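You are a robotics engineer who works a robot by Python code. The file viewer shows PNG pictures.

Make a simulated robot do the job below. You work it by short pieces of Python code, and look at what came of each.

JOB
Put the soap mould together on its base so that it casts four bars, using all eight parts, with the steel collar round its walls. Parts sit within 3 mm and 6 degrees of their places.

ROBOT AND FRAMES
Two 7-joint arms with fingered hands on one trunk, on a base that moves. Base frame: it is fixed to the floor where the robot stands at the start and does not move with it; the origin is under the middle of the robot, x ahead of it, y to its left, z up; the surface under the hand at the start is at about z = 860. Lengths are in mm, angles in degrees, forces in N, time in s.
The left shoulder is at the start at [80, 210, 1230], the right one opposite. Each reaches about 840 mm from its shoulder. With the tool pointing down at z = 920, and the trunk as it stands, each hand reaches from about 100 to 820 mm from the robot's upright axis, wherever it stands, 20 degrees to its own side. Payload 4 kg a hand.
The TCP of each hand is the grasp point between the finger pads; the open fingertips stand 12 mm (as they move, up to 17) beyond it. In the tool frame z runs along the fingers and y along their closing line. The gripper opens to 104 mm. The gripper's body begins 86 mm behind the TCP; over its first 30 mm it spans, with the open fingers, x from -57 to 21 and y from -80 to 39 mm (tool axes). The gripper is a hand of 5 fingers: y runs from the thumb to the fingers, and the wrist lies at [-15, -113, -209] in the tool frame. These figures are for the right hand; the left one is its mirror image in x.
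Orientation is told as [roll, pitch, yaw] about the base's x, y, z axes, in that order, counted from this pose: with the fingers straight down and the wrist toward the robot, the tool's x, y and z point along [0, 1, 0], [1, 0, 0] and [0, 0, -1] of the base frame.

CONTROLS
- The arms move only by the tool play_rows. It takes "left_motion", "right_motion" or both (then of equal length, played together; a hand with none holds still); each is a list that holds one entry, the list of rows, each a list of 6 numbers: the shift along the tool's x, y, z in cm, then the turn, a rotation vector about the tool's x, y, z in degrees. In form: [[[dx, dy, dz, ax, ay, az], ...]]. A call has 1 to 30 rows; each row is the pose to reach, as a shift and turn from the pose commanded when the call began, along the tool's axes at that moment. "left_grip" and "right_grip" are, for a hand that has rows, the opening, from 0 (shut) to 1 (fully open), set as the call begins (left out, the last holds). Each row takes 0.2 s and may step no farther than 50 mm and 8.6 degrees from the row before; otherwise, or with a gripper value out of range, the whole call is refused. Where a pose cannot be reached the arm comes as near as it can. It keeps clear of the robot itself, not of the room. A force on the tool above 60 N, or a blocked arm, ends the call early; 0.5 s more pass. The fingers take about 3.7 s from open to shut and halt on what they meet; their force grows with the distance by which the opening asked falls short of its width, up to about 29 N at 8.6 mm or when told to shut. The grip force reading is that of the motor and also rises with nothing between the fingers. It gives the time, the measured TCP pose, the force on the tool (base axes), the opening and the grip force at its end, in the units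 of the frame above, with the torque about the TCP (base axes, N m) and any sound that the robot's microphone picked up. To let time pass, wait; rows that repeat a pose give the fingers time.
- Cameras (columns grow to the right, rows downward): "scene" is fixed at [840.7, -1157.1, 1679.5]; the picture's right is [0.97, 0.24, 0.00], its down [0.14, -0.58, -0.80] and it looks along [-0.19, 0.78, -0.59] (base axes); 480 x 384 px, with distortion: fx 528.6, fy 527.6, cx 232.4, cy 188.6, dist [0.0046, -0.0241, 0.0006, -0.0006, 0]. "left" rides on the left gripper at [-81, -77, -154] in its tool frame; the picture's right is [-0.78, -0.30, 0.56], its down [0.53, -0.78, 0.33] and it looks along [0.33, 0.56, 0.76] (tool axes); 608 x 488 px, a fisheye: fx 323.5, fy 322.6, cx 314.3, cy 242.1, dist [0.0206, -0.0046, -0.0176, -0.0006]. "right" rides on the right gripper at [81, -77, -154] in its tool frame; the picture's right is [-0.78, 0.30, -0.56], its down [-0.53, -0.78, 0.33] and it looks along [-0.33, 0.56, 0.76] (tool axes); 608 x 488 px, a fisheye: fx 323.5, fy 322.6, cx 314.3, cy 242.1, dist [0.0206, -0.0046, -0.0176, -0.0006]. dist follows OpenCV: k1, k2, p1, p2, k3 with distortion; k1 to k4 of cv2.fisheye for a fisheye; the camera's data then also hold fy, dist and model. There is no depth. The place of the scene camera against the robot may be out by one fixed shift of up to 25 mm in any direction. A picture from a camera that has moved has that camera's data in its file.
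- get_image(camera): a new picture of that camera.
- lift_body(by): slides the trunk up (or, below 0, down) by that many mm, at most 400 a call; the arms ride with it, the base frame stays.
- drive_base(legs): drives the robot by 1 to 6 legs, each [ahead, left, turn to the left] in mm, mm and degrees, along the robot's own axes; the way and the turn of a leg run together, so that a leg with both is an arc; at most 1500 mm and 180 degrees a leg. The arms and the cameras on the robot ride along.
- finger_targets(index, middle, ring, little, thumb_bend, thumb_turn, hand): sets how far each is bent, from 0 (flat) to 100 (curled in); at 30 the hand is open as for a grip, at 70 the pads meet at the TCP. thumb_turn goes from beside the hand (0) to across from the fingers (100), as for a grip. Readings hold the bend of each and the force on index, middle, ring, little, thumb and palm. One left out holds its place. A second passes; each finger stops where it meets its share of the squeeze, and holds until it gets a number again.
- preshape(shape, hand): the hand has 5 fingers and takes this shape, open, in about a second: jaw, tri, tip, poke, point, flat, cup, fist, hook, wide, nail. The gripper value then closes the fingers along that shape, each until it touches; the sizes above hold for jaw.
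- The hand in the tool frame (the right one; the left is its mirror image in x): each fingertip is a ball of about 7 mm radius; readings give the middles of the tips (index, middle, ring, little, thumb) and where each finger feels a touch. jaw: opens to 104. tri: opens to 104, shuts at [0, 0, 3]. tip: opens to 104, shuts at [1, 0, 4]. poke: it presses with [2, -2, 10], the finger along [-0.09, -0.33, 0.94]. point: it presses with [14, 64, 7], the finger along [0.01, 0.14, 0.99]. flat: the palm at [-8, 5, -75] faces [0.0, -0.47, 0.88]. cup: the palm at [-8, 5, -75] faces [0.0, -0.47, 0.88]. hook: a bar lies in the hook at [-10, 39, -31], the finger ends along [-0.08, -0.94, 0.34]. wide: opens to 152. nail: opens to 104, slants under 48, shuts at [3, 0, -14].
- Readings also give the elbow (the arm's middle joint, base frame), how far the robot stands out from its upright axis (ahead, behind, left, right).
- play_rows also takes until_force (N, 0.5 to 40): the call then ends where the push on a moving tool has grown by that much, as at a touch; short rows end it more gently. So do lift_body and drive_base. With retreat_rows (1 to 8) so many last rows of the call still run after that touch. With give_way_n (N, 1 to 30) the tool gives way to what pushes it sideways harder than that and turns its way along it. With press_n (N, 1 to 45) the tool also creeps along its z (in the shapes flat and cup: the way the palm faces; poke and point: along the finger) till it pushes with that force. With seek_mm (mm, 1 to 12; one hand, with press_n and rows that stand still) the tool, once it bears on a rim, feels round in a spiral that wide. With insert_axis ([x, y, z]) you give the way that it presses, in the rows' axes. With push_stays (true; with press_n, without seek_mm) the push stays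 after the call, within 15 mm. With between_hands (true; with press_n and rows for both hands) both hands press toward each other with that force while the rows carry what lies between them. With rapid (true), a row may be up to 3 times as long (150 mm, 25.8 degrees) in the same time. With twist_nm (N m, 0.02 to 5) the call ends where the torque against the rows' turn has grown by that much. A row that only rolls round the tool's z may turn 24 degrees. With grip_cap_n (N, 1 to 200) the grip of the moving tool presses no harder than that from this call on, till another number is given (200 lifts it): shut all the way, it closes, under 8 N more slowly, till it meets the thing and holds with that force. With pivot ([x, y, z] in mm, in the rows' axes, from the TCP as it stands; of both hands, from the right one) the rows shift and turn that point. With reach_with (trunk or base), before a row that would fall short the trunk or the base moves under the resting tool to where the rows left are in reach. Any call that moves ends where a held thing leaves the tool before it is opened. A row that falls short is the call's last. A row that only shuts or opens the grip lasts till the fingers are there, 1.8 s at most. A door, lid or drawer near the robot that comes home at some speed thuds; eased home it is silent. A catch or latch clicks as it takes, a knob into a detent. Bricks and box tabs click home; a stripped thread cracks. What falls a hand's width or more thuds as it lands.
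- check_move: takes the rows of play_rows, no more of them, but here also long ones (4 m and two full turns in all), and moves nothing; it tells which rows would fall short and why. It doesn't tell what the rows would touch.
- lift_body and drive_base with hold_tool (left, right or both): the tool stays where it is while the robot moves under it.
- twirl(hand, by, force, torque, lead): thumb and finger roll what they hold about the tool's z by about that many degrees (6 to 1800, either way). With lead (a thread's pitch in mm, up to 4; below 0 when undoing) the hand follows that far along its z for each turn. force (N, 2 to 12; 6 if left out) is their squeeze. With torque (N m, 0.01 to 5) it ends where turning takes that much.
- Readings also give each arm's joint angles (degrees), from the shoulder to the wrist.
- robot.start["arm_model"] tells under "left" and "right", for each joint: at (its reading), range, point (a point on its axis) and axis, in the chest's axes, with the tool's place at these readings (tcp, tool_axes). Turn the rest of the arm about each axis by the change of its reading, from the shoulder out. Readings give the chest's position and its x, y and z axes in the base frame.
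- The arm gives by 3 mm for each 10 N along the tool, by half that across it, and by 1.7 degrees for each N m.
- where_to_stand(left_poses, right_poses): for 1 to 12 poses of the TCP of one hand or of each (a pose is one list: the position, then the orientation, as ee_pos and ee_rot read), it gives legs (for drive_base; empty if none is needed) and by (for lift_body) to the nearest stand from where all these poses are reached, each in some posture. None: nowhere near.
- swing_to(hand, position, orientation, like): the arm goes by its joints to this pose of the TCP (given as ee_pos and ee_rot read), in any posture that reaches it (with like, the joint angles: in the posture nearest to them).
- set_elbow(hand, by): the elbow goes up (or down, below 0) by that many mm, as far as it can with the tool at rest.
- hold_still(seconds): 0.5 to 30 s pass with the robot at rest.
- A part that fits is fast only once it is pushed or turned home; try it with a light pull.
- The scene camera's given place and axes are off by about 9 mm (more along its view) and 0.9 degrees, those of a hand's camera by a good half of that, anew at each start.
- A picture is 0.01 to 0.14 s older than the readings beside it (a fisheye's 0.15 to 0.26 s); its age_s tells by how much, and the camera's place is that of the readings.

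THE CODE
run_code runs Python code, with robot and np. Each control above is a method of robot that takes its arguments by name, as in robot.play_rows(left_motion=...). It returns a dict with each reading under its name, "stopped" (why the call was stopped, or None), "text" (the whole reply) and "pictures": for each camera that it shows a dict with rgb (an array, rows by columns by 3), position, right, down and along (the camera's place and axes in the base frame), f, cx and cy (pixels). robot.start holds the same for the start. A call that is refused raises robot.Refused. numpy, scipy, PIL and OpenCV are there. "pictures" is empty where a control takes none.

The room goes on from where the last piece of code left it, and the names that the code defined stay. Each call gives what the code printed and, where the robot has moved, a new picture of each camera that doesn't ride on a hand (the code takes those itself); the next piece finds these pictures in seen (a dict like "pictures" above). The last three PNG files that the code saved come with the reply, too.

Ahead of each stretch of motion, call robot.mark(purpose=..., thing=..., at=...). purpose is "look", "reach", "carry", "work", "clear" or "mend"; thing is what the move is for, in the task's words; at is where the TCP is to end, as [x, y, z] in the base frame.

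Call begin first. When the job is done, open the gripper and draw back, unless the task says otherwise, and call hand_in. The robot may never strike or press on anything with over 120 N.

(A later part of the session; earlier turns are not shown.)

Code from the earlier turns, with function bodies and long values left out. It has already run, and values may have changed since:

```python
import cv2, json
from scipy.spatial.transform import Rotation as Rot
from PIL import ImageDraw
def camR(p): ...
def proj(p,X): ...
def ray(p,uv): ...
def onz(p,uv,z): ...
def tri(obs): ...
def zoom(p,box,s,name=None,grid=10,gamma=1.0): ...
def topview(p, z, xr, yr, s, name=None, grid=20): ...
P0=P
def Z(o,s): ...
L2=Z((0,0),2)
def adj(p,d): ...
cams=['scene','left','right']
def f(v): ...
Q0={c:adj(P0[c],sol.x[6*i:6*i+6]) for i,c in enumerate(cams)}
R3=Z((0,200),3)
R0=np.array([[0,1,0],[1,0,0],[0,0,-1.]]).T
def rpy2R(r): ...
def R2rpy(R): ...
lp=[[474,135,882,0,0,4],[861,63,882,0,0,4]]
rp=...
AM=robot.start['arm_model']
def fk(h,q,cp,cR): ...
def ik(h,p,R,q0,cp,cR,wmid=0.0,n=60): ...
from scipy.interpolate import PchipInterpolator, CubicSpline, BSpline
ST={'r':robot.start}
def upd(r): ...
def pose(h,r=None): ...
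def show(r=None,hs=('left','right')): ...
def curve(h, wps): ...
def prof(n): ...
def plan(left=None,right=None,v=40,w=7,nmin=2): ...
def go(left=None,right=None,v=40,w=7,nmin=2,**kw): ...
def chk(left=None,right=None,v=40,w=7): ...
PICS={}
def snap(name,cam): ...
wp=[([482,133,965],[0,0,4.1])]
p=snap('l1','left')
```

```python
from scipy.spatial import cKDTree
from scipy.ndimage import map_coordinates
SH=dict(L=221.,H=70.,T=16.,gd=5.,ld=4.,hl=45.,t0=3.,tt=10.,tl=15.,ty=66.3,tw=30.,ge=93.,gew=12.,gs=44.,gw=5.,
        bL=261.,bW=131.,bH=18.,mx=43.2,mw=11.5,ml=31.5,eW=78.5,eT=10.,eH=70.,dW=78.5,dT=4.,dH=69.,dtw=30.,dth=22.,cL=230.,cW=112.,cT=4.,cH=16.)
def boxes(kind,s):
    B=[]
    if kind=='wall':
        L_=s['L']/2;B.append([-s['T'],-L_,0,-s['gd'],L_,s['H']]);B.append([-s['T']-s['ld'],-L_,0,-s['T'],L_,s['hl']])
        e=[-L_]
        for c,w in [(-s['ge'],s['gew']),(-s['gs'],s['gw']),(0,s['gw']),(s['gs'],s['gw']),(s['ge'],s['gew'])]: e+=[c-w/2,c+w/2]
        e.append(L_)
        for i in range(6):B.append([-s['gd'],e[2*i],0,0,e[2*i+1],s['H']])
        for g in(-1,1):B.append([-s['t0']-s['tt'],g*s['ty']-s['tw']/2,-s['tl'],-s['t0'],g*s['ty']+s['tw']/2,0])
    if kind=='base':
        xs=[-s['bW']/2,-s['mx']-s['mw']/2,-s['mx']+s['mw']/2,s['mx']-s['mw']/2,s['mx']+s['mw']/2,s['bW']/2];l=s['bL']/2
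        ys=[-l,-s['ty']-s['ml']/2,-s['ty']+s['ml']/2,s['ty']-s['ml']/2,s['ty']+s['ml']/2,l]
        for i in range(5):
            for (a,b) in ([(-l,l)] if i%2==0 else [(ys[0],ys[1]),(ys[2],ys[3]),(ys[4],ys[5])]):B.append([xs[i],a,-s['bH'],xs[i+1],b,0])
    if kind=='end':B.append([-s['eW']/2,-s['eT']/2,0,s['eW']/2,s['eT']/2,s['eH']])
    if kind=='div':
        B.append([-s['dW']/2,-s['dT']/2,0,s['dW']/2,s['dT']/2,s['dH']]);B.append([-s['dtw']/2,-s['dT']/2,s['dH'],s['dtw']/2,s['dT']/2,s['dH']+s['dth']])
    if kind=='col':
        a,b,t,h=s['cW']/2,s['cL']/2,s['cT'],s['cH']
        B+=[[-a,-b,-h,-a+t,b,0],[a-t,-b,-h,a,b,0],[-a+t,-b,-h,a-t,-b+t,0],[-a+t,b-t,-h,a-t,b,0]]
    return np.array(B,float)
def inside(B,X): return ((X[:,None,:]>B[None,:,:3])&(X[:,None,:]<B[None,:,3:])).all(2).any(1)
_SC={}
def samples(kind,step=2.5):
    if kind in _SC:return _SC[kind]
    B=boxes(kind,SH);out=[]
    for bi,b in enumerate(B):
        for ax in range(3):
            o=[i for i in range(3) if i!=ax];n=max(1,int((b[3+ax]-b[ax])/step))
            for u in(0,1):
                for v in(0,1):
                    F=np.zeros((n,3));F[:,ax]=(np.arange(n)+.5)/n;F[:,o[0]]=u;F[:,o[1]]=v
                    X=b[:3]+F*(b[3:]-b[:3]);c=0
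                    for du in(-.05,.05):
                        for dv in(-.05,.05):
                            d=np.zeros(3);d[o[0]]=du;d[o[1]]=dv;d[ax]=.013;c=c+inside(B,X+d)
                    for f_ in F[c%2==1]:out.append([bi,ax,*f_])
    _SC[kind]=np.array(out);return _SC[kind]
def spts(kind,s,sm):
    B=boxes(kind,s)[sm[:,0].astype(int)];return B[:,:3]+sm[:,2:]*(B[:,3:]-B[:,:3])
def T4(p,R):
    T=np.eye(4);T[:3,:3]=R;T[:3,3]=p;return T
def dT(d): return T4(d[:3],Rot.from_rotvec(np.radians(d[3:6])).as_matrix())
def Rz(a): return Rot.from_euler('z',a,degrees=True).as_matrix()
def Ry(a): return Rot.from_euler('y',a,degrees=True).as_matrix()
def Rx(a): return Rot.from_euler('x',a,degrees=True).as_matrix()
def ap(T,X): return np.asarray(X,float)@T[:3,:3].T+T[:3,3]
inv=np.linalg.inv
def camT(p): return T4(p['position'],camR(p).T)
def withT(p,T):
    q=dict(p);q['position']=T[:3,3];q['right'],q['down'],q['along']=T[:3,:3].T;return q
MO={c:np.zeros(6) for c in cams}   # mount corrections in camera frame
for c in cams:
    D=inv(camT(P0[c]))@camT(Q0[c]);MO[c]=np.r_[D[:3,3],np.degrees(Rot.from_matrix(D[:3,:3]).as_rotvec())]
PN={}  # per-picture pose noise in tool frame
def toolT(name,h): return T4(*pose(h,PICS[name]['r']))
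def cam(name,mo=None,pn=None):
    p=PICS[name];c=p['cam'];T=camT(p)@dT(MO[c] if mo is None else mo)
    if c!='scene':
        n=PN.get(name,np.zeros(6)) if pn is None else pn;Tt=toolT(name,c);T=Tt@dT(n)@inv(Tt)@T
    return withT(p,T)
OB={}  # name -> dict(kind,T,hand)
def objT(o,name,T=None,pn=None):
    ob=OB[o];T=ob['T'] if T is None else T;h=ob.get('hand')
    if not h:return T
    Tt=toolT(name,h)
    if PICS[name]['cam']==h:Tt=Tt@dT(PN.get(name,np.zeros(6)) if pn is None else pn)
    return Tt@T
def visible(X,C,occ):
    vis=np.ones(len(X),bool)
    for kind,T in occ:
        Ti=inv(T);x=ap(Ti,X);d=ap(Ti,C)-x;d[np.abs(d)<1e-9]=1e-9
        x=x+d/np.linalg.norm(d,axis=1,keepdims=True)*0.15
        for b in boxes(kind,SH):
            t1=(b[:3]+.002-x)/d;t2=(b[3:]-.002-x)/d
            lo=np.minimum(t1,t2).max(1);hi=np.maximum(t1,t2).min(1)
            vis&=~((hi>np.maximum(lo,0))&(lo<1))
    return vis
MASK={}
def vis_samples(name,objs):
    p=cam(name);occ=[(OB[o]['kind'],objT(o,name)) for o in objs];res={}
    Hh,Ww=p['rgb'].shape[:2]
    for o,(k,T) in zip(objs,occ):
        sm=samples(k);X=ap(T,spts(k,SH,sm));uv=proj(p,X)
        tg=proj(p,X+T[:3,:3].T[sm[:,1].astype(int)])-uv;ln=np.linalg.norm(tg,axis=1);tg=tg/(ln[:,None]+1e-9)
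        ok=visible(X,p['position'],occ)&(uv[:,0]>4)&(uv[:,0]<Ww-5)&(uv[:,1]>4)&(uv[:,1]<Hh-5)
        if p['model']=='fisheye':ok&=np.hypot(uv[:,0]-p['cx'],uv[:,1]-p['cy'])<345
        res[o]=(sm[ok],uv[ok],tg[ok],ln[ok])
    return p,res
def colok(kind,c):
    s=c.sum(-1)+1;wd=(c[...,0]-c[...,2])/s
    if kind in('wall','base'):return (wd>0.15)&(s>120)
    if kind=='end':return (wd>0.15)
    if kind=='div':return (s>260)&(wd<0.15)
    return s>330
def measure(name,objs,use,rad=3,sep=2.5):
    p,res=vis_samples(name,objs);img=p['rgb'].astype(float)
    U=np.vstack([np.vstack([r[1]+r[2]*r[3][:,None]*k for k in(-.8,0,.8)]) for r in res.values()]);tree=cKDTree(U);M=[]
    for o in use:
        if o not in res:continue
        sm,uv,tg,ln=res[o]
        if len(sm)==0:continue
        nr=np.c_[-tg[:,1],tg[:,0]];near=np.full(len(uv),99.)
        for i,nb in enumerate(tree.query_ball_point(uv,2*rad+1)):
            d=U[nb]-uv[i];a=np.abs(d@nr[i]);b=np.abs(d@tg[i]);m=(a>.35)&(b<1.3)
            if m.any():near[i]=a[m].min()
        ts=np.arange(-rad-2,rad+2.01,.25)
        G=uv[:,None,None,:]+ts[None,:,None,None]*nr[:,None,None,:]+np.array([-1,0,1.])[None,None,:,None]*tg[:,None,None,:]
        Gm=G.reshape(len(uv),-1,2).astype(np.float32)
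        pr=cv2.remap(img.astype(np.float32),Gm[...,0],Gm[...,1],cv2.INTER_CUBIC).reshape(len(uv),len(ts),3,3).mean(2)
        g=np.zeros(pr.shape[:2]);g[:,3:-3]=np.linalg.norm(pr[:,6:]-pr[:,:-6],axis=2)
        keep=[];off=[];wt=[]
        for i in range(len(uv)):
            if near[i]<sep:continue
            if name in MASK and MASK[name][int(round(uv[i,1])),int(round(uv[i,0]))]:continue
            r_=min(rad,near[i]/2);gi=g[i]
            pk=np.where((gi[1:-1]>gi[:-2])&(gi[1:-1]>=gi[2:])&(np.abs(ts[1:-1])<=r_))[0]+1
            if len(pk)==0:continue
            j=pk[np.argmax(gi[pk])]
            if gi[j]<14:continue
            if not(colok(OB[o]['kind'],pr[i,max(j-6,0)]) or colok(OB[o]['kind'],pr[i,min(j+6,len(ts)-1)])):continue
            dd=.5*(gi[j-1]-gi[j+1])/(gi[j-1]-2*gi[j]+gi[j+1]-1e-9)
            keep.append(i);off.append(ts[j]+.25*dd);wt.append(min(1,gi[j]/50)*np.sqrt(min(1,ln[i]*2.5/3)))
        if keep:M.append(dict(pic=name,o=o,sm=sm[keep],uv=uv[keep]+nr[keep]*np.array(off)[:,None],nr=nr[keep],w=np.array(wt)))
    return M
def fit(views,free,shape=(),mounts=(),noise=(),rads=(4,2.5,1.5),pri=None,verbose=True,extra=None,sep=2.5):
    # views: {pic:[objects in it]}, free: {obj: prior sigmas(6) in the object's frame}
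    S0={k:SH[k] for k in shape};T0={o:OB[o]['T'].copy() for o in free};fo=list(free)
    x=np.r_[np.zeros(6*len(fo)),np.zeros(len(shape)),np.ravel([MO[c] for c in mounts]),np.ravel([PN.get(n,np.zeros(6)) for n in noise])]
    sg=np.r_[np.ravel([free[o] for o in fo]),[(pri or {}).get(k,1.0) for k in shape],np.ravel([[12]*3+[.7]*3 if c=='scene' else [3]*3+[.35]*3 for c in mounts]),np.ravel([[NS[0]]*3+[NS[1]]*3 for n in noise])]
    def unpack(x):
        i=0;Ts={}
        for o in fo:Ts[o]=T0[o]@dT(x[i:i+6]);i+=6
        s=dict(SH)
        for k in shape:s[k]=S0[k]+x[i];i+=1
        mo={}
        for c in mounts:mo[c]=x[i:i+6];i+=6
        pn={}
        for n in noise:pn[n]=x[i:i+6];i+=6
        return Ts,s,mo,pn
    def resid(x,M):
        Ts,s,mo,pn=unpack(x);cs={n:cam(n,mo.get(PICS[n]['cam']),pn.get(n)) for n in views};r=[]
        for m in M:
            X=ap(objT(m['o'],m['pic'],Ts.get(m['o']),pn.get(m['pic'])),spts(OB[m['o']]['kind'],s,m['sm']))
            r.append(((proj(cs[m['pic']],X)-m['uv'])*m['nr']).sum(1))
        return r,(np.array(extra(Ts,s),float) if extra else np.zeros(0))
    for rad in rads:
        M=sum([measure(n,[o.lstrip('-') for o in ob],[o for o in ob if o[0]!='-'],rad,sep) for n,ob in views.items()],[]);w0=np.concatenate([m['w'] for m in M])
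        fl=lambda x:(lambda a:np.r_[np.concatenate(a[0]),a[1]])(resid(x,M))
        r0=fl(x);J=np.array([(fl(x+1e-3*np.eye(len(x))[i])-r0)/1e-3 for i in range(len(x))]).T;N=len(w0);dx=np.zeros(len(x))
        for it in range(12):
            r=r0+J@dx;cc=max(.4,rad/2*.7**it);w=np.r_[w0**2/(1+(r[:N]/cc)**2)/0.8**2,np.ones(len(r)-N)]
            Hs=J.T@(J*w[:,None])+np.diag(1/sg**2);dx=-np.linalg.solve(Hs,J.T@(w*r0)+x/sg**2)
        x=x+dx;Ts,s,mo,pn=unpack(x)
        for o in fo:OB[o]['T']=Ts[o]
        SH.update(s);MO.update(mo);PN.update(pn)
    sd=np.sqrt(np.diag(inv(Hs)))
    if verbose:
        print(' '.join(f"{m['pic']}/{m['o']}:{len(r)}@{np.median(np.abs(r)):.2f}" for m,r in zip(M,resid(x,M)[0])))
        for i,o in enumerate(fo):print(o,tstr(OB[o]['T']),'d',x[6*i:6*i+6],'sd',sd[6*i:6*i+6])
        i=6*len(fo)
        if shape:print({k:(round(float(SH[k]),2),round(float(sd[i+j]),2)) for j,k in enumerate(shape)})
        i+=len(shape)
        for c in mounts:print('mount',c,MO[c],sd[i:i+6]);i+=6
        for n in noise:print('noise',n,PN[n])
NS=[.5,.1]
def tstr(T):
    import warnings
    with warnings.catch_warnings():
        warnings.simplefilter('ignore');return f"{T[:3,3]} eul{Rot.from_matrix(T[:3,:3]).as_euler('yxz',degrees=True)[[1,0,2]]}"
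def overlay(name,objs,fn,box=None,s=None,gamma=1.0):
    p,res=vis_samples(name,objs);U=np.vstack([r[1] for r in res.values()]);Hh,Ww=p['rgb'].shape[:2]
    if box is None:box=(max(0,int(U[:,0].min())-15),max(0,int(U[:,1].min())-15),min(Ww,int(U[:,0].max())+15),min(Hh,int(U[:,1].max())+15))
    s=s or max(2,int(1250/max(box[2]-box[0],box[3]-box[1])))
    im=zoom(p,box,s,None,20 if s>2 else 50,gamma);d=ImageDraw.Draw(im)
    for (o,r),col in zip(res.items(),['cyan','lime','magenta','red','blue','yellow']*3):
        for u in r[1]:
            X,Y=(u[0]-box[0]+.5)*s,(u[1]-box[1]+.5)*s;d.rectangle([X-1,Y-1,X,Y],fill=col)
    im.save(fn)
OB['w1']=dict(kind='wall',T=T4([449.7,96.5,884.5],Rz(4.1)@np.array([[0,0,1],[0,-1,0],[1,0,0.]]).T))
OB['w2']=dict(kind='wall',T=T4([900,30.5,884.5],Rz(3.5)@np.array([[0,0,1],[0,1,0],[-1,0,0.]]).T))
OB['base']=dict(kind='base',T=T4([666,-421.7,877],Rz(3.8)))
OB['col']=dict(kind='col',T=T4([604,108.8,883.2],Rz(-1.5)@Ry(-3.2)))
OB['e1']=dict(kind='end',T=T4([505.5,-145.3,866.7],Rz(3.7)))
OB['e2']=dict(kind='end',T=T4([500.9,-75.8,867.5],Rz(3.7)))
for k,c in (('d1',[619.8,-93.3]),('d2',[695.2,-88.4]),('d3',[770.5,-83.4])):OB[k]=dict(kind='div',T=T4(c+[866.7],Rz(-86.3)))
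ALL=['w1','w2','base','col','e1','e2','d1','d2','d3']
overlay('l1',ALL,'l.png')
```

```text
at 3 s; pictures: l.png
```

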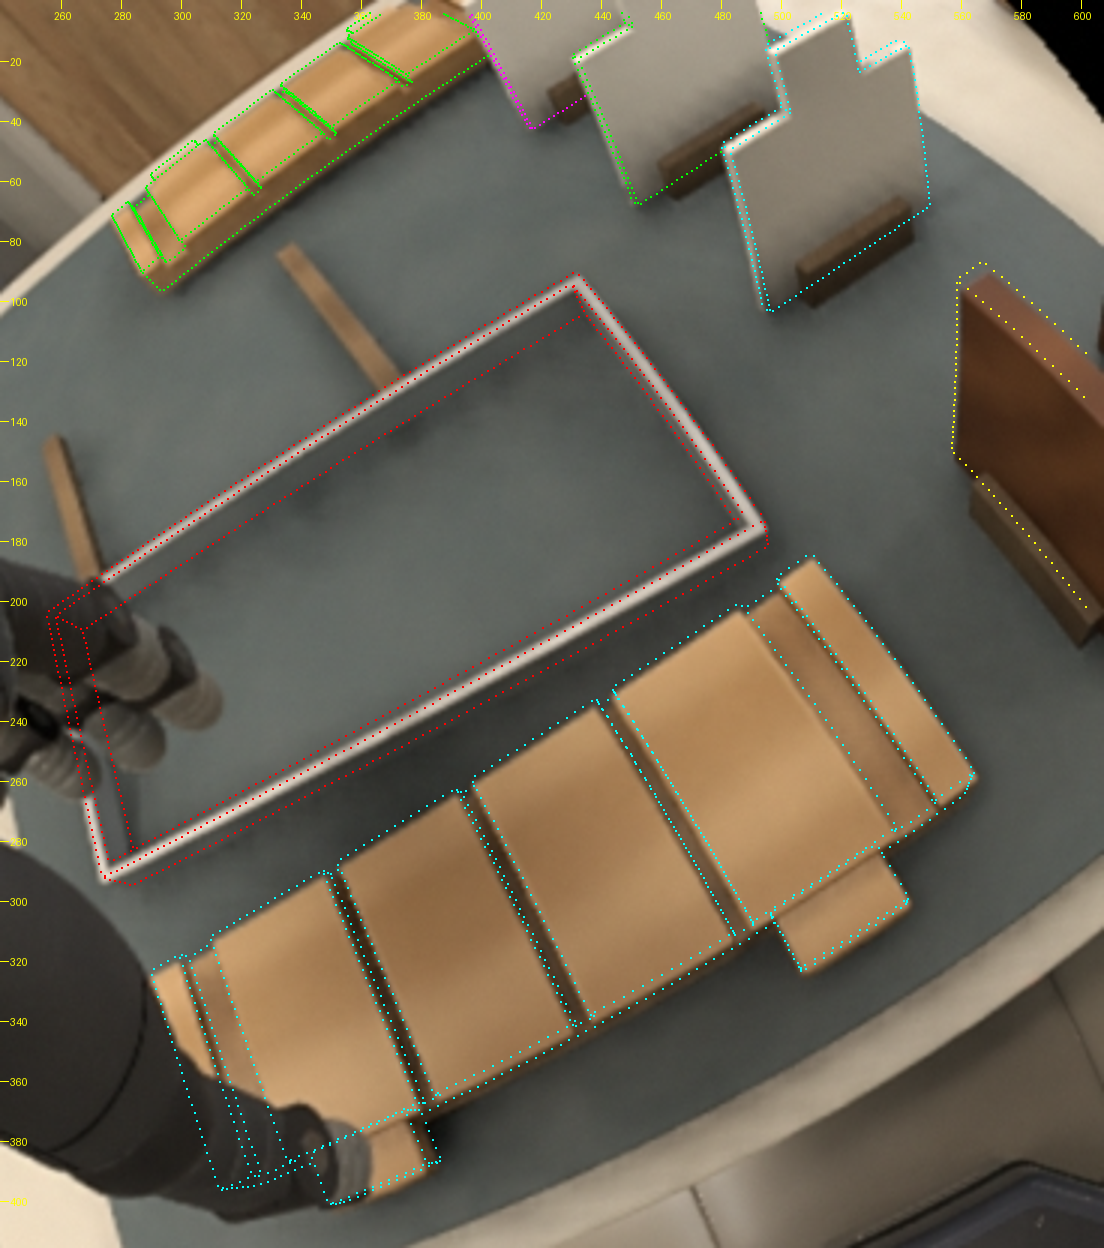

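```python
flatw=[3,3,3,2,.05,.05];up=[3,3,3,.05,.05,2]
def matz(Ts,s):
    z=[Ts[k][2,3]-s['T']-s['ld'] for k in('w1','w2')]+[Ts[k][2,3] for k in('e1','e2','d1','d2','d3')]
    return list((np.array(z)-np.mean(z))/.3)
V={'s0':ALL,'l0':ALL,'r0':ALL,'l1':ALL}
import time;t=time.time()
for k in range(2):
  fit(V,dict(w1=flatw,w2=flatw,base=up,col=[3,3,3,2,2,2],**{k:[3,3,3,2,.05,2] for k in('e1','e2','d1','d2','d3')}),shape=list(SH),mounts=cams,noise=['l0','r0','l1'],extra=matz,verbose=k==1,rads=(4,2.5) if k==0 else (2,1.5))
print(time.time()-t)
overlay('l1',ALL,'l.png');overlay('r0',ALL,'r.png');overlay('s0',ALL,'s.png')
```

```text
s0/w1:33@0.31 s0/w2:104@0.23 s0/base:281@0.15 s0/col:2@0.99 s0/e1:90@0.18 s0/e2:42@0.15 s0/d1:21@0.14 s0/d2:9@0.18 l0/w1:405@0.17 l0/w2:376@0.16 l0/base:183@0.10 l0/col:287@0.14 l0/e1:82@0.19 l0/e2:111@0.41 l0/d1:74@0.14 l0/d2:54@0.16 l0/d3:35@0.11 r0/w1:6@0.93 r0/w2:78@0.18 r0/base:438@0.09 r0/col:20@0.83 r0/e1:161@0.14 r0/e2:75@0.25 r0/d1:65@0.10 r0/d2:22@0.13 r0/d3:11@0.08 l1/w1:418@0.10 l1/w2:315@0.11 l1/col:329@0.13 l1/e2:82@0.24 l1/d1:86@0.10 l1/d2:5@0.48 l1/d3:2@0.29
w1 [450.47  96.84 884.02] eul[   0.03  -90.   -175.71] d [-0.3  -0.11  0.01 -0.   -0.   -0.01] sd [0.99 1.08 1.11 0.18 0.05 0.05]
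w2 [898.92  31.2  883.8 ] eul[  0.   -90.03   3.39] d [-0.31  0.03 -0.2   0.01 -0.01 -0.  ] sd [1.01 1.3  1.24 0.28 0.05 0.05]
base [ 664.97 -421.85  878.2 ] eul[0.03 0.01 3.62] d [-0.02 -0.21  0.    0.01  0.    0.02] sd [1.35 1.15 1.11 0.05 0.05 0.19]
col [602.07 107.78 887.26] eul[-0.22 -0.58 -1.85] d [-0.7  -0.6   0.97  0.22  0.42  0.16] sd [1.17 1.01 1.11 0.22 0.5  0.2 ]
e1 [ 504.77 -146.45  865.95] eul[-0.32  0.    3.81] d [-0.14 -0.09 -0.18 -0.    0.    0.01] sd [0.98 1.03 0.98 0.36 0.05 0.4 ]
e2 [499.48 -75.97 865.86] eul[0.19 0.   3.12] d [ 0.01 -0.07 -0.19 -0.06  0.    0.02] sd [0.99 1.02 0.97 0.3  0.05 0.4 ]
d1 [621.87 -94.07 865.96] eul[  1.15   0.   -86.23] d [-0.12  0.32 -0.19  0.4   0.    0.07] sd [0.99 1.16 0.98 0.63 0.05 0.34]
d2 [697.39 -87.79 865.97] eul[  1.22   0.   -86.88] d [ 0.03  0.52 -0.18  0.52  0.   -0.05] sd [1.13 1.28 0.99 0.76 0.05 1.32]
d3 [773.94 -82.77 865.96] eul[  2.48   0.01 -86.6 ] d [-0.05  0.87 -0.22  1.11  0.   -0.34] sd [1.17 1.26 0.99 1.02 0.05 1.25]
{'L': (222.86, 0.49), 'H': (68.21, 0.23), 'T': (15.7, 0.27), 'gd': (4.76, 0.35), 'ld': (2.28, 0.58), 'hl': (45.0, 1.0), 't0': (2.44, 0.43), 'tt': (9.7, 0.76), 'tl': (16.11, 0.31), 'ty': (66.68, 0.24), 'tw': (30.19, 0.35), 'ge': (93.19, 0.23), 'gew': (13.03, 0.2), 'gs': (43.63, 0.12), 'gw': (4.96, 0.11), 'bL': (261.18, 0.69), 'bW': (130.42, 0.45), 'bH': (21.08, 0.34), 'mx': (43.16, 0.25), 'mw': (10.36, 0.42), 'ml': (31.03, 0.79), 'eW': (78.15, 0.52), 'eT': (11.57, 0.22), 'eH': (70.84, 0.53), 'dW': (78.78, 0.65), 'dT': (4.14, 0.22), 'dH': (69.92, 0.59), 'dtw': (31.28, 0.52), 'dth': (21.91, 0.35), 'cL': (227.12, 0.66), 'cW': (112.23, 0.84), 'cT': (3.91, 0.12), 'cH': (15.98, 1.0)}
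mount scene [-5.63  3.99  6.8  -0.64  1.05 -0.15] [4.36 5.15 3.88 0.23 0.19 0.15]
mount left [-0.69 -0.31  2.09 -0.1  -0.13  0.01] [1.3  1.14 1.18 0.13 0.13 0.15]
mount right [ 0.96  1.46 -2.73  0.29  0.06 -0.25] [1.62 1.32 1.35 0.16 0.17 0.16]
noise l0 [ 0.07  0.05 -0.03  0.07  0.11  0.04]
noise r0 [-0.02 -0.07 -0.06 -0.02 -0.   -0.03]
noise l1 [-0.04 -0.    0.06 -0.07 -0.1  -0.05]
3.6622464656829834
at 3 s; pictures: l.png, r.png, s.png
```

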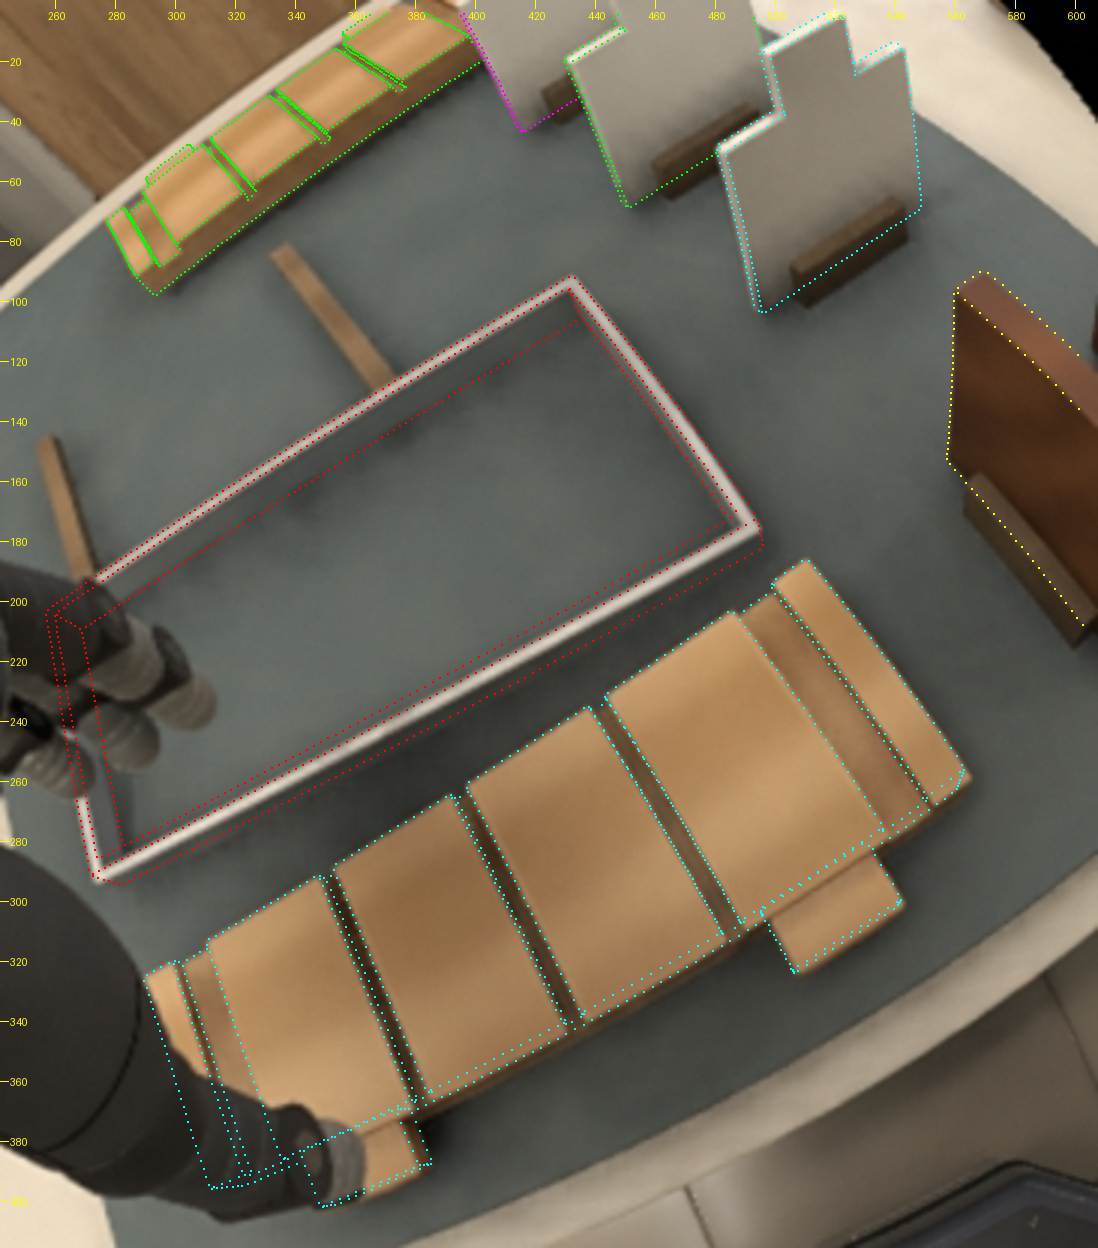

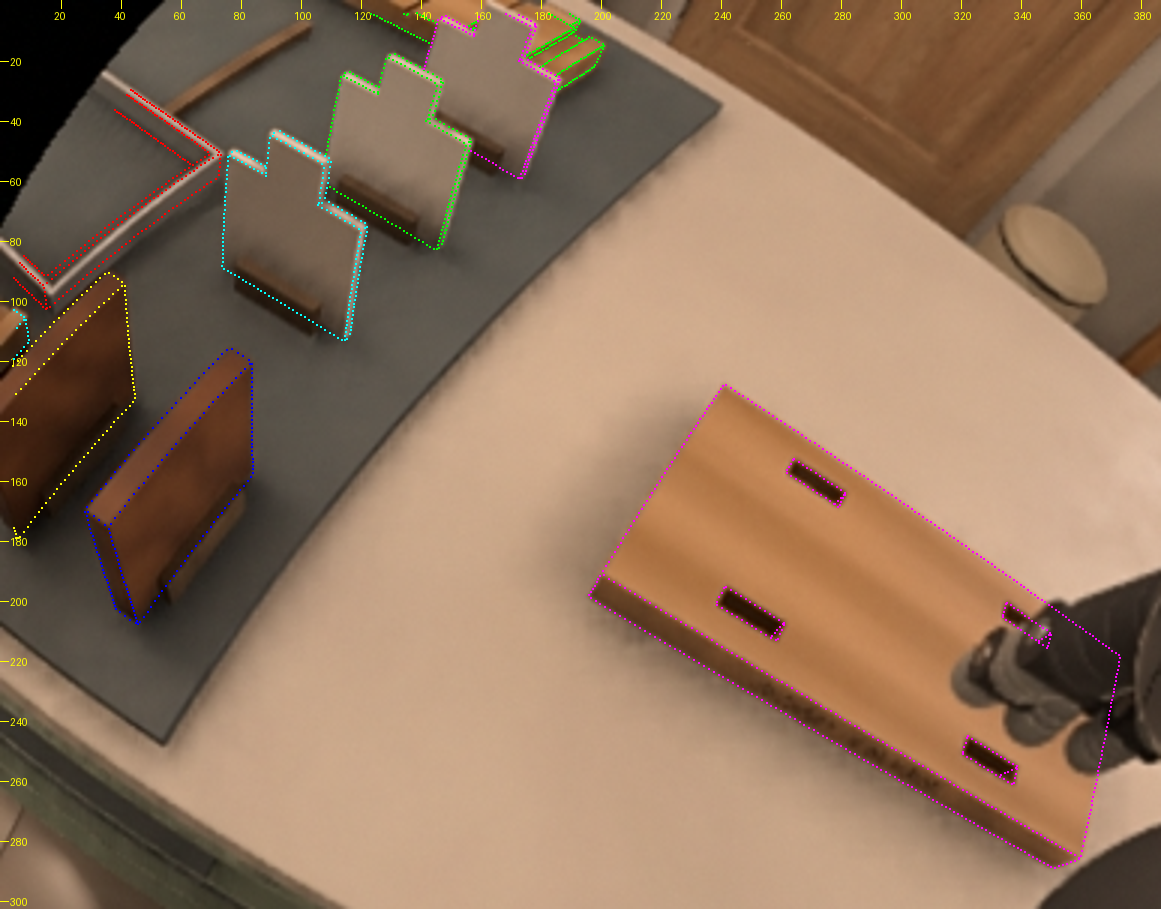

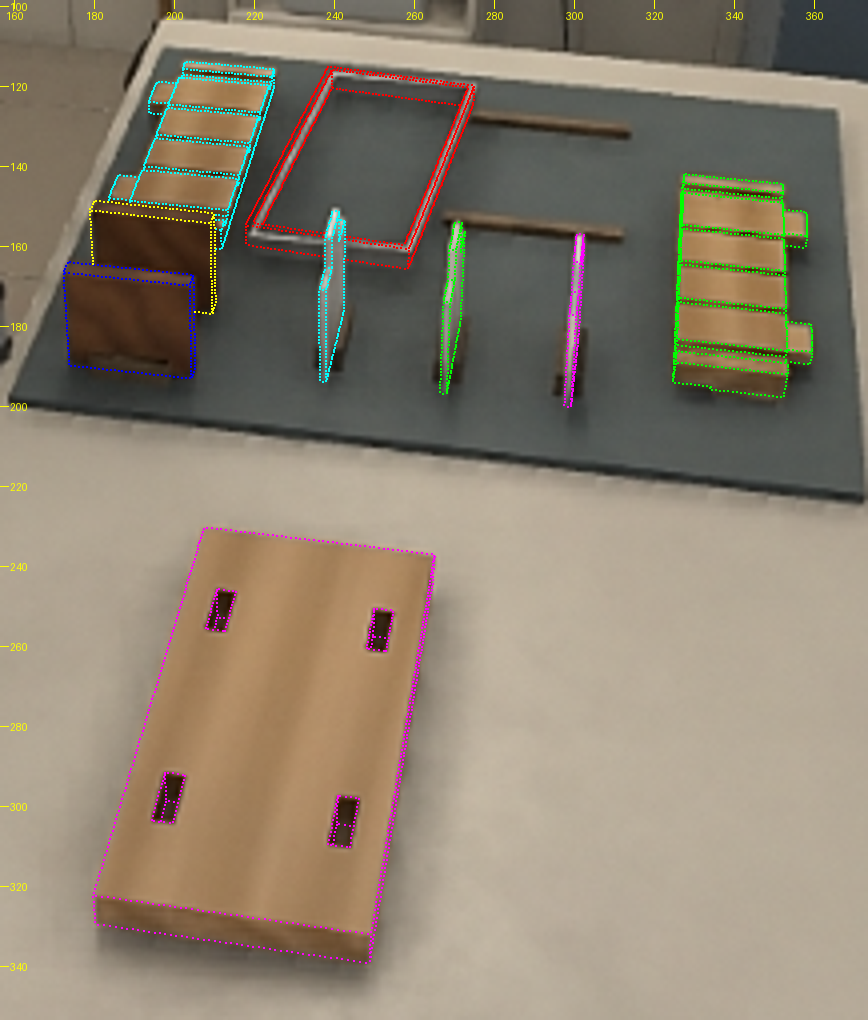

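```python
go(left=[([481,135.2,879.5],[0,0,4.2])],left_grip=82/104,v=28);show(hs=['left'])
p=snap('l2','left')
SH.update(H=70.,ld=4.,T=16.,tl=15.,t0=3.,cL=230.,cW=112.)
OB['w1']['T'][0,3]=448.6;OB['w2']['T'][0,3]=900.5;OB['col']['T']=T4([603,108.8,883.2],Rz(-1.6)@Ry(-3.2))
V['l2']=ALL
FREE=dict(w1=flatw,w2=flatw,base=up,col=[3,3,3,2,2,2],**{k:[3,3,3,2,.05,2] for k in('e1','e2','d1','d2','d3')})
fit(V,FREE,mounts=cams,noise=['l0','r0','l1','l2'],extra=matz,rads=(3,2),verbose=False)
fit(V,FREE,shape=list(SH),mounts=cams,noise=['l0','r0','l1','l2'],extra=matz,rads=(2,1.5))
overlay('l2',ALL,'l.png')
```

```text
t 4.0 stopped None chest [0.7, -1.5, 1230.2] base [-4.1, 2.0, -0.1]
left pos [479.0, 133.6, 880.4] rot [0.0, -0.5, 4.3] F [-0.5, -1.1, 2.4] T [0.05, -0.14, -0.01] w 80.0 gf 0.1
   ff [0.0, 2.7, 0.1, 0.0, 0.0, 0.0] tips [[-6.2, 47.9, 3.7], [10.8, 48.3, 3.9], [28.2, 49.1, 0.1], [42.7, 49.3, -15.3], [0.2, -49.7, 2.4]] q [-73.2, 24.6, 73.0, 107.6, -22.7, -75.6, -4.3] elb [95.4, 88.7, 952.8]
  + left_touch [None, [9.1, 48.4, 12.2], None, None, None]
  + left joints allow a turn about the tool's z of [90.0, -180.0]
s0/w1:33@0.14 s0/w2:105@0.13 s0/base:279@0.16 s0/e1:86@0.16 s0/e2:38@0.10 s0/d1:25@0.24 s0/d2:9@0.14 l0/w1:398@0.09 l0/w2:363@0.14 l0/base:182@0.14 l0/col:189@0.08 l0/e1:81@0.15 l0/e2:112@0.16 l0/d1:73@0.06 l0/d2:34@0.13 l0/d3:35@0.04 r0/w1:8@0.10 r0/w2:79@0.14 r0/base:437@0.10 r0/col:23@0.18 r0/e1:160@0.12 r0/e2:66@0.18 r0/d1:60@0.08 r0/d2:21@0.09 r0/d3:11@0.16 l1/w1:433@0.13 l1/w2:288@0.10 l1/col:431@0.08 l1/e2:82@0.14 l1/d1:87@0.12 l1/d2:5@0.14 l1/d3:2@0.43 l2/w1:223@0.16 l2/w2:110@0.06 l2/col:202@0.12 l2/d1:2@1.28 l2/d2:3@1.22
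w1 [448.72  97.02 884.15] eul[   0.02  -90.   -175.74] d [-0.77  0.08 -0.56  0.1  -0.01  0.01] sd [0.97 1.06 1.1  0.17 0.05 0.05]
w2 [900.15  31.3  884.1 ] eul[  0.02 -90.06   3.21] d [-0.64  0.16 -1.36  0.08 -0.01 -0.01] sd [0.98 1.29 1.17 0.26 0.05 0.05]
base [ 664.94 -422.36  877.88] eul[0.05 0.01 3.69] d [-0.17 -0.18  0.28  0.01  0.    0.01] sd [1.34 1.12 1.09 0.05 0.05 0.19]
col [603.06 109.53 883.72] eul[ 0.22 -3.89 -1.62] d [ 0.22  0.45 -0.72 -0.18  0.09  0.  ] sd [1.11 0.98 1.01 0.18 0.26 0.19]
e1 [ 504.39 -146.67  865.17] eul[-0.22  0.    3.84] d [-0.3   0.15 -0.   -0.01  0.   -0.01] sd [0.97 1.02 0.97 0.36 0.05 0.4 ]
e2 [499.93 -75.58 865.06] eul[0.43 0.01 3.75] d [-0.32 -0.1  -0.08 -0.22  0.    0.18] sd [0.98 1.   0.97 0.28 0.05 0.37]
d1 [621.96 -92.96 865.21] eul[  1.53   0.02 -86.4 ] d [-0.63  0.02 -0.12  0.58  0.   -0.1 ] sd [0.98 1.16 0.98 0.61 0.05 0.34]
d2 [697.69 -87.75 865.16] eul[  1.99   0.   -86.82] d [ 0.07  0.09 -0.02  0.84  0.    0.15] sd [1.15 1.3  0.98 1.11 0.05 1.43]
d3 [774.   -82.69 865.14] eul[  3.06   0.02 -86.8 ] d [ 0.03 -0.05  0.03  0.44  0.   -0.07] sd [1.17 1.24 0.99 0.98 0.05 1.24]
{'L': (222.8, 0.43), 'H': (70.65, 0.17), 'T': (15.59, 0.21), 'gd': (4.92, 0.26), 'ld': (3.5, 0.51), 'hl': (45.0, 1.0), 't0': (2.93, 0.48), 'tt': (9.5, 0.6), 'tl': (14.96, 0.14), 'ty': (66.83, 0.22), 'tw': (30.06, 0.33), 'ge': (93.27, 0.2), 'gew': (13.16, 0.2), 'gs': (43.55, 0.11), 'gw': (4.87, 0.11), 'bL': (261.44, 0.67), 'bW': (130.36, 0.44), 'bH': (21.2, 0.34), 'mx': (43.15, 0.25), 'mw': (10.35, 0.42), 'ml': (30.89, 0.8), 'eW': (78.25, 0.51), 'eT': (11.56, 0.22), 'eH': (71.31, 0.51), 'dW': (78.68, 0.65), 'dT': (4.0, 0.23), 'dH': (70.93, 0.57), 'dtw': (31.19, 0.5), 'dth': (22.03, 0.35), 'cL': (231.22, 0.53), 'cW': (112.49, 0.49), 'cT': (3.81, 0.07), 'cH':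 (15.99, 1.0)}
mount scene [-6.8   4.11  4.65 -0.64  1.1  -0.21] [4.29 5.11 3.69 0.22 0.18 0.15]
mount left [-0.99 -1.33  1.28 -0.21 -0.18  0.06] [1.2  1.07 1.1  0.12 0.11 0.14]
mount right [ 2.5   2.19 -2.61  0.32 -0.08 -0.3 ] [1.57 1.3  1.34 0.15 0.16 0.16]
noise l0 [ 0.35 -0.42  0.29  0.11  0.03  0.06]
noise r0 [-0.06 -0.07 -0.07 -0.01  0.01 -0.04]
noise l1 [ 0.31  0.96  1.09 -0.03 -0.04  0.01]
noise l2 [-0.65 -0.49 -1.38 -0.07  0.03 -0.08]
at 4 s; pictures: scene, l.png
```

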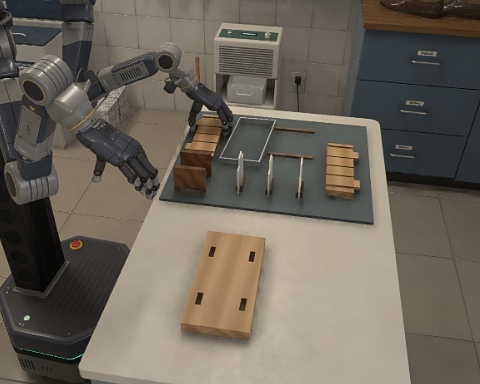

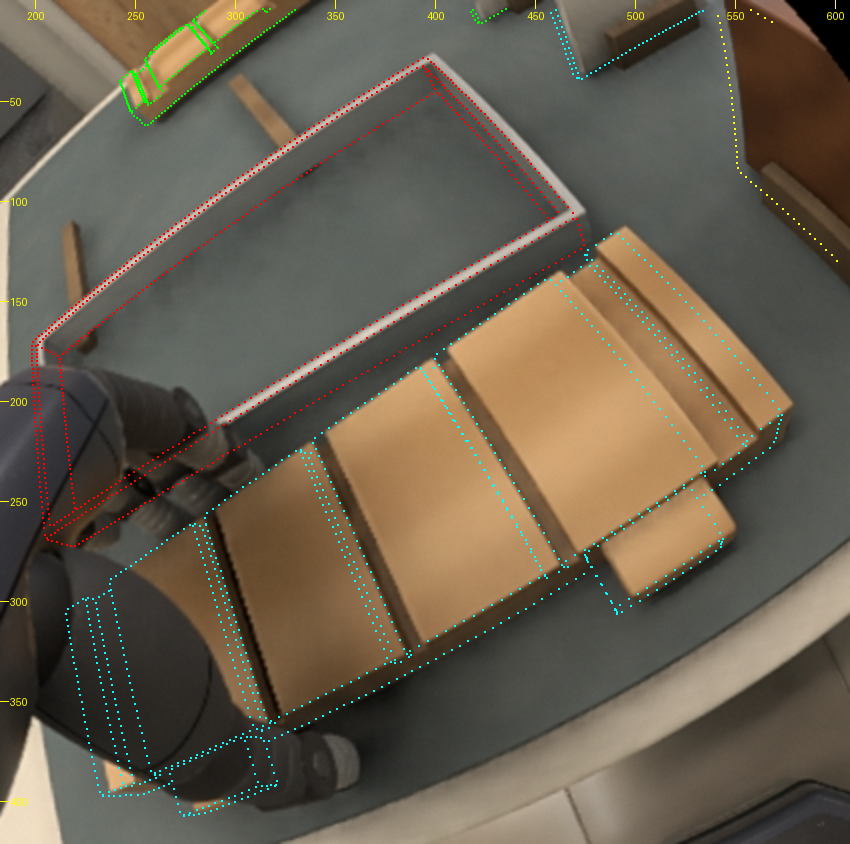

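```python
def coarse(name,objs,use,apply,grid,sig=1.5):
    # search over pose offsets for the best edge score
    p,res=vis_samples(name,objs);img=cv2.GaussianBlur(p['rgb'].astype(np.float32),(0,0),sig)
    gx=cv2.Sobel(img,cv2.CV_32F,1,0)/8;gy=cv2.Sobel(img,cv2.CV_32F,0,1)/8
    loc={o:spts(OB[o]['kind'],SH,res[o][0]) for o in use};nr=np.vstack([np.c_[-res[o][2][:,1],res[o][2][:,0]] for o in use])
    def sc(d):
        apply(d);c=cam(name);uv=np.vstack([proj(c,ap(objT(o,name),loc[o])) for o in use]).astype(np.float32)[None]
        a=cv2.remap(gx,uv[...,0],uv[...,1],1)[0];b=cv2.remap(gy,uv[...,0],uv[...,1],1)[0]
        return np.minimum(np.linalg.norm(a*nr[:,:1]+b*nr[:,1:],axis=1),20).mean()
    S_=np.array([sc(d) for d in grid]);b=grid[int(S_.argmax())];apply(b);return b,S_.max(),np.median(S_)
import itertools
def G(*r): return np.array(list(itertools.product(*[np.atleast_1d(x) for x in r])),float)
ar=lambda a,s:np.arange(-a,a+1e-6,s)
def coarse_pic(name,objs,use,r=8,s=1.5):
    return coarse(name,objs,use,lambda d:PN.__setitem__(name,d.copy()),G(ar(r,s),ar(r,s),ar(r,s),0,0,0))
print(coarse_pic('l2',ALL,['w1','col','w2']))
NS[:]=[2,.3]
fit(V,FREE,mounts=cams,noise=['l0','r0','l1','l2'],extra=matz,rads=(3,2),verbose=False)
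fit(V,FREE,shape=list(SH),mounts=cams,noise=['l0','r0','l1','l2'],extra=matz,rads=(2,1.5))
overlay('l2',ALL,'l.png')
for n in('l0','l1','l2'):
    print(n,PICS[n]['r']['left_ee_pos'],PICS[n]['r']['left_ee_rot'],tstr(inv(toolT(n,'left'))@camT(PICS[n])))
    r=PICS[n]['r'];a=fk('left',r['left_joint angles'],np.array(r['chest position']),np.array(r['chest axes']).T);print(a[0],R2rpy(a[1]),r['chest axes'])
print(robot.get_image(camera='left')['text'])
```

```text
(array([ 4. , -0.5, -2. ,  0. ,  0. ,  0. ]), np.float64(11.722888451878383), np.float64(5.620157644134019))
s0/w1:34@0.14 s0/w2:105@0.10 s0/base:281@0.15 s0/e1:89@0.16 s0/e2:41@0.08 s0/d1:22@0.17 s0/d2:14@0.13 l0/w1:370@0.11 l0/w2:369@0.12 l0/base:182@0.11 l0/col:182@0.07 l0/e1:81@0.15 l0/e2:114@0.14 l0/d1:73@0.07 l0/d2:34@0.13 l0/d3:35@0.07 r0/w1:8@0.10 r0/w2:80@0.12 r0/base:436@0.10 r0/col:25@0.08 r0/e1:160@0.11 r0/e2:55@0.14 r0/d1:59@0.06 r0/d2:21@0.06 r0/d3:10@0.16 l1/w1:433@0.09 l1/w2:284@0.09 l1/col:426@0.07 l1/e2:82@0.13 l1/d1:86@0.08 l1/d2:5@0.18 l1/d3:2@0.58 l2/w1:523@0.11 l2/w2:183@0.07 l2/col:249@0.07 l2/e2:27@0.11 l2/d1:4@0.14 l2/d2:3@1.58
w1 [448.57  96.47 883.79] eul[   0.01  -89.99 -175.67] d [-0.1   0.47 -0.04  0.05 -0.01  0.  ] sd [0.98 1.12 1.14 0.18 0.05 0.05]
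w2 [900.09  31.33 883.8 ] eul[  0.02 -90.08   3.5 ] d [ 0.02 -0.03 -0.2   0.07 -0.01 -0.  ] sd [1.   1.33 1.25 0.27 0.05 0.05]
base [ 665.33 -422.89  878.23] eul[0.07 0.02 3.8 ] d [ 0.12 -0.07  0.07  0.01  0.    0.02] sd [1.41 1.19 1.13 0.05 0.05 0.2 ]
col [603.05 109.35 882.82] eul[-0.   -4.17 -1.62] d [ 0.01 -0.19 -0.32 -0.06 -0.21  0.02] sd [1.13 1.01 1.01 0.15 0.22 0.2 ]
e1 [ 504.39 -146.91  864.7 ] eul[-0.33  0.    3.86] d [-0.05 -0.03 -0.23 -0.04  0.    0.05] sd [1.   1.07 0.98 0.37 0.05 0.41]
e2 [499.89 -75.99 864.6 ] eul[0.12 0.01 3.78] d [-0.12 -0.19 -0.25 -0.12  0.    0.08] sd [0.99 1.03 0.98 0.26 0.05 0.38]
d1 [622.03 -92.88 864.7 ] eul[  1.68   0.02 -86.28] d [-0.04  0.01 -0.31  0.19  0.    0.1 ] sd [0.99 1.13 0.99 0.54 0.05 0.34]
d2 [697.98 -87.87 864.68] eul[  2.39  -0.   -86.65] d [ 0.05  0.13 -0.22  0.19  0.    0.09] sd [1.12 1.28 1.   1.07 0.05 1.24]
d3 [774.22 -82.74 864.68] eul[  3.33   0.02 -86.76] d [ 0.05  0.19 -0.22  0.22 -0.    0.02] sd [1.19 1.27 1.01 1.06 0.05 1.25]
{'L': (222.3, 0.49), 'H': (70.69, 0.17), 'T': (15.57, 0.21), 'gd': (5.06, 0.19), 'ld': (3.61, 0.52), 'hl': (45.0, 1.0), 't0': (3.23, 0.43), 'tt': (9.46, 0.6), 'tl': (15.09, 0.13), 'ty': (66.66, 0.22), 'tw': (29.95, 0.29), 'ge': (92.93, 0.21), 'gew': (12.94, 0.1), 'gs': (43.47, 0.11), 'gw': (4.92, 0.06), 'bL': (261.57, 0.68), 'bW': (130.48, 0.45), 'bH': (21.2, 0.34), 'mx': (43.19, 0.25), 'mw': (10.36, 0.42), 'ml': (30.81, 0.78), 'eW': (78.34, 0.51), 'eT': (11.55, 0.23), 'eH': (71.54, 0.51), 'dW': (78.83, 0.56), 'dT': (4.0, 0.22), 'dH': (71.41, 0.58), 'dtw': (31.18, 0.5), 'dth': (22.06, 0.33), 'cL': (231.29, 0.57), 'cW': (112.18, 0.42), 'cT': (3.76, 0.06), 'cH': (16.0, 1.0)}
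mount scene [-5.45  2.87  3.45 -0.71  1.04 -0.23] [4.45 5.13 3.83 0.22 0.19 0.16]
mount left [-2.04  0.25  1.96 -0.11 -0.02 -0.04] [1.57 1.47 1.47 0.18 0.17 0.19]
mount right [ 1.96  1.17 -2.03  0.19  0.01 -0.25] [2.04 1.93 1.92 0.24 0.24 0.24]
noise l0 [-0.03 -0.27  0.66  0.09 -0.01  0.03]
noise r0 [-0.66 -0.65 -1.   -0.06  0.01 -0.25]
noise l1 [-1.06  1.36  1.59 -0.06 -0.04 -0.03]
noise l2 [ 2.13 -0.43 -2.06  0.04  0.01 -0.05]
l0 [499.4, 87.5, 1165.5] [0.2, 0.1, 0.0] [ -80.46  -75.67 -153.45] eul[  19.58  -36.12 -145.49]
[ 496.32   89.15 1166.41] [-0.01 -0.06  0.05] [[1.0, 0.0, -0.0025], [0.0, 1.0, 0.0013], [0.0025, -0.0013, 1.0]]
l1 [483.6, 135.1, 966.0] [-0.1, 0.0, 4.0] [ -80.49  -76.98 -152.46] eul[  19.26  -36.04 -145.4 ]
[479.52 136.94 966.48] [-0.27  0.03  4.  ] [[1.0, 0.0, -0.0022], [0.0, 1.0, 0.0012], [0.0022, -0.0012, 1.0]]
l2 [479.0, 133.6, 880.4] [0.0, -0.5, 4.3] [ -83.31  -76.34 -152.47] eul[  19.33  -36.12 -145.51]
[474.82 133.12 881.17] [-0.11 -0.56  4.27] [[1.0, 0.0, -0.0018], [0.0, 1.0, 0.001], [0.0018, -0.001, 1.0]]
taken
at 4 s; pictures: l.png
```

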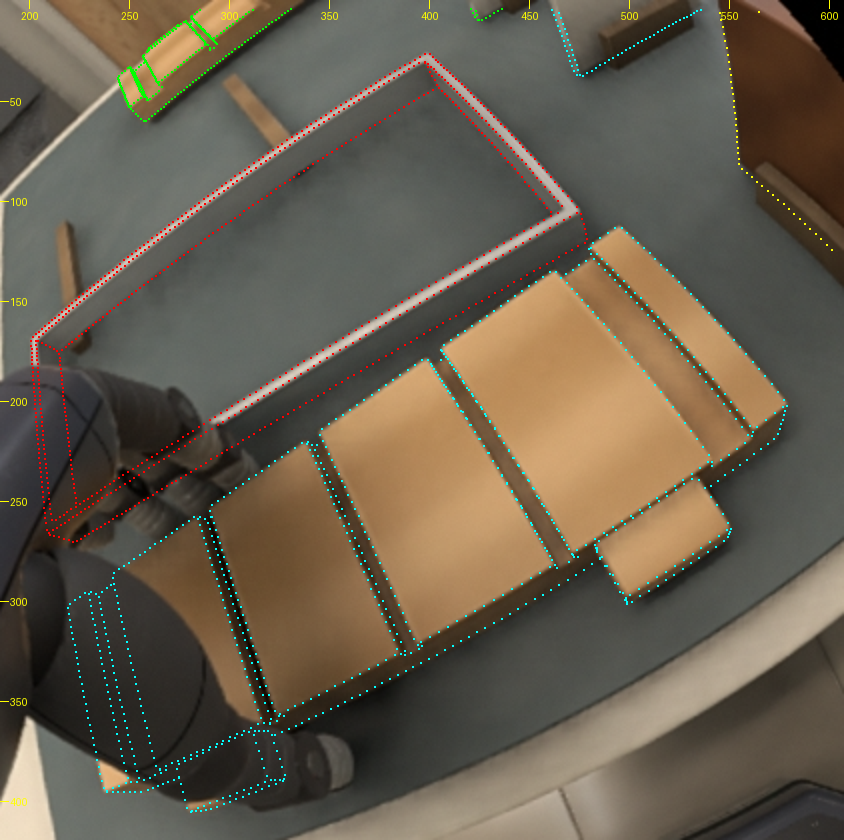

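```python
def Tavg(Ts,w=None):
    w=np.ones(len(Ts)) if w is None else np.array(w,float)
    return T4(np.average([T[:3,3] for T in Ts],axis=0,weights=w),Rot.from_matrix([T[:3,:3] for T in Ts]).mean(w).as_matrix())
Mx=np.diag([-1.,1,1,1])
Tl=[inv(toolT(n,'left'))@camT(PICS[n]) for n in('l0','l1','l2')]+[Mx@inv(toolT('r0','right'))@camT(PICS['r0'])@Mx]
NOM={'left':T4([-81,-77,-154],Tavg(Tl)[:3,:3])};NOM['right']=Mx@NOM['left']@Mx
for n,p in PICS.items():
    p['tool']={h:T4(*pose(h,p['r'])) for h in('left','right')}
    if p['cam']!='scene':p['tool'][p['cam']]=Tavg([p['tool'][p['cam']],camT(p)@inv(NOM[p['cam']])])
def toolT(name,h): return PICS[name]['tool'][h]
def cam(name,mo=None,pn=None):
    p=PICS[name];c=p['cam'];m=dT(MO[c] if mo is None else mo)
    if c=='scene':return withT(p,camT(P0['scene'])@m)
    return withT(p,toolT(name,c)@dT(PN.get(name,np.zeros(6)) if pn is None else pn)@NOM[c]@m)
CMD={'left':T4([479.8,133.6,879.0],rpy2R([0,-0.05,4.25])),'right':toolT('r0','right').copy()};CN={'left':3,'right':2}
def curve(h,wps):
    p0,Rc=CMD[h][:3,3],CMD[h][:3,:3];C=[np.zeros(6)]
    for w_ in wps:
        p,R=(w_[:3,3],w_[:3,:3]) if isinstance(w_,np.ndarray) else w_
        R=rpy2R(R) if np.shape(R)==(3,) else R
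        C.append(np.r_[Rc.T@(np.array(p,float)-p0),np.degrees(Rot.from_matrix(Rc.T@R).as_rotvec())])
    C=np.array(C);k=min(2,len(C)-1);n=len(C)
    return BSpline(np.r_[np.zeros(k),np.linspace(0,1,n-k+1),np.ones(k)],C,k)(np.linspace(0,1,600))
def play(**kw):
    r=upd(robot.play_rows(**kw));odd=r['stopped'] or any(k in kw for k in('press_n','give_way_n','seek_mm'))
    for h in('left','right'):
        if h+'_motion' not in kw:continue
        l=np.array(kw[h+'_motion'][0][-1],float);l[:3]*=10;T=CMD[h]@dT(l);m=T4(*pose(h));e=m[:3,3]-T[:3,3]
        if odd or np.linalg.norm(e)>6:CMD[h]=m;CN[h]=1;print(h,'reset; off plan by',e)
        else:CN[h]=min(CN[h]+1,8);CMD[h]=Tavg([T,m],[CN[h]-1,1]);print(h,'off plan by',e)
    if r['stopped']:print('STOPPED',r['stopped'])
    return r
def go(left=None,right=None,v=40,w=7,nmin=2,**kw): return play(**plan(left,right,v,w,nmin),**kw)
def sh(T,d):
    T=T.copy();T[:3,3]+=d;return T
def snap(name,c):
    p=dict(robot.get_image(camera=c)['pictures'][c]);p['cam']=c
    p['r']={k:v for k,v in ST['r'].items() if k not in('pictures','arm_model')}
    p['tool']={h:Tavg([T4(*pose(h)),CMD[h]]+([camT(p)@inv(NOM[h])] if h==c else [])) for h in('left','right')}
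    PICS[name]=p;PN.pop(name,None);return p
robot.mark(purpose='reach',thing='near side wall of the mould',at=[481,134,882])
pl=plan(left=[sh(CMD['left'],[1,0,2.5])]);pl['left_motion'][0]+=[pl['left_motion'][0][-1]]*3
play(**pl,left_grip=0);show(hs=['left'])
p=snap('l3','left');zoom(p,(150,0,608,488),2,'l.png',50)
```

```text
left off plan by [-1.9  0.5 -0.3]
t 5.5 stopped None chest [1.0, -1.5, 1230.2] base [-4.1, 2.0, -0.1]
left pos [478.9, 134.1, 881.2] rot [0.1, 0.1, 4.3] F [-0.3, 1.1, 0.4] T [0.05, 0.08, -0.04] w 58.4 gf 28.8
   ff [15.3, 8.1, 3.8, 2.3, 29.0, 0.0] tips [[-5.8, 40.8, 4.5], [11.0, 40.3, 4.3], [27.5, 40.1, -1.0], [43.3, 38.6, -12.5], [-2.8, -38.2, 2.5]] q [-72.0, 25.3, 72.5, 107.4, -22.9, -76.2, -5.2] elb [97.1, 87.6, 956.2]
  + left_mean force [-0.11, 0.1, 0.49]
  + left_touch [[-5.4, 37.0, 3.9], [10.9, 36.1, 4.4], [28.6, 36.5, -0.3], [43.3, 35.1, -9.7], [-1.0, -33.7, 3.5]]
  + right_mean force [0.16, 0.17, -0.05]
  + left joints allow a turn about the tool's z of [90.0, -180.0]
at 5 s; pictures: scene, l.png
```

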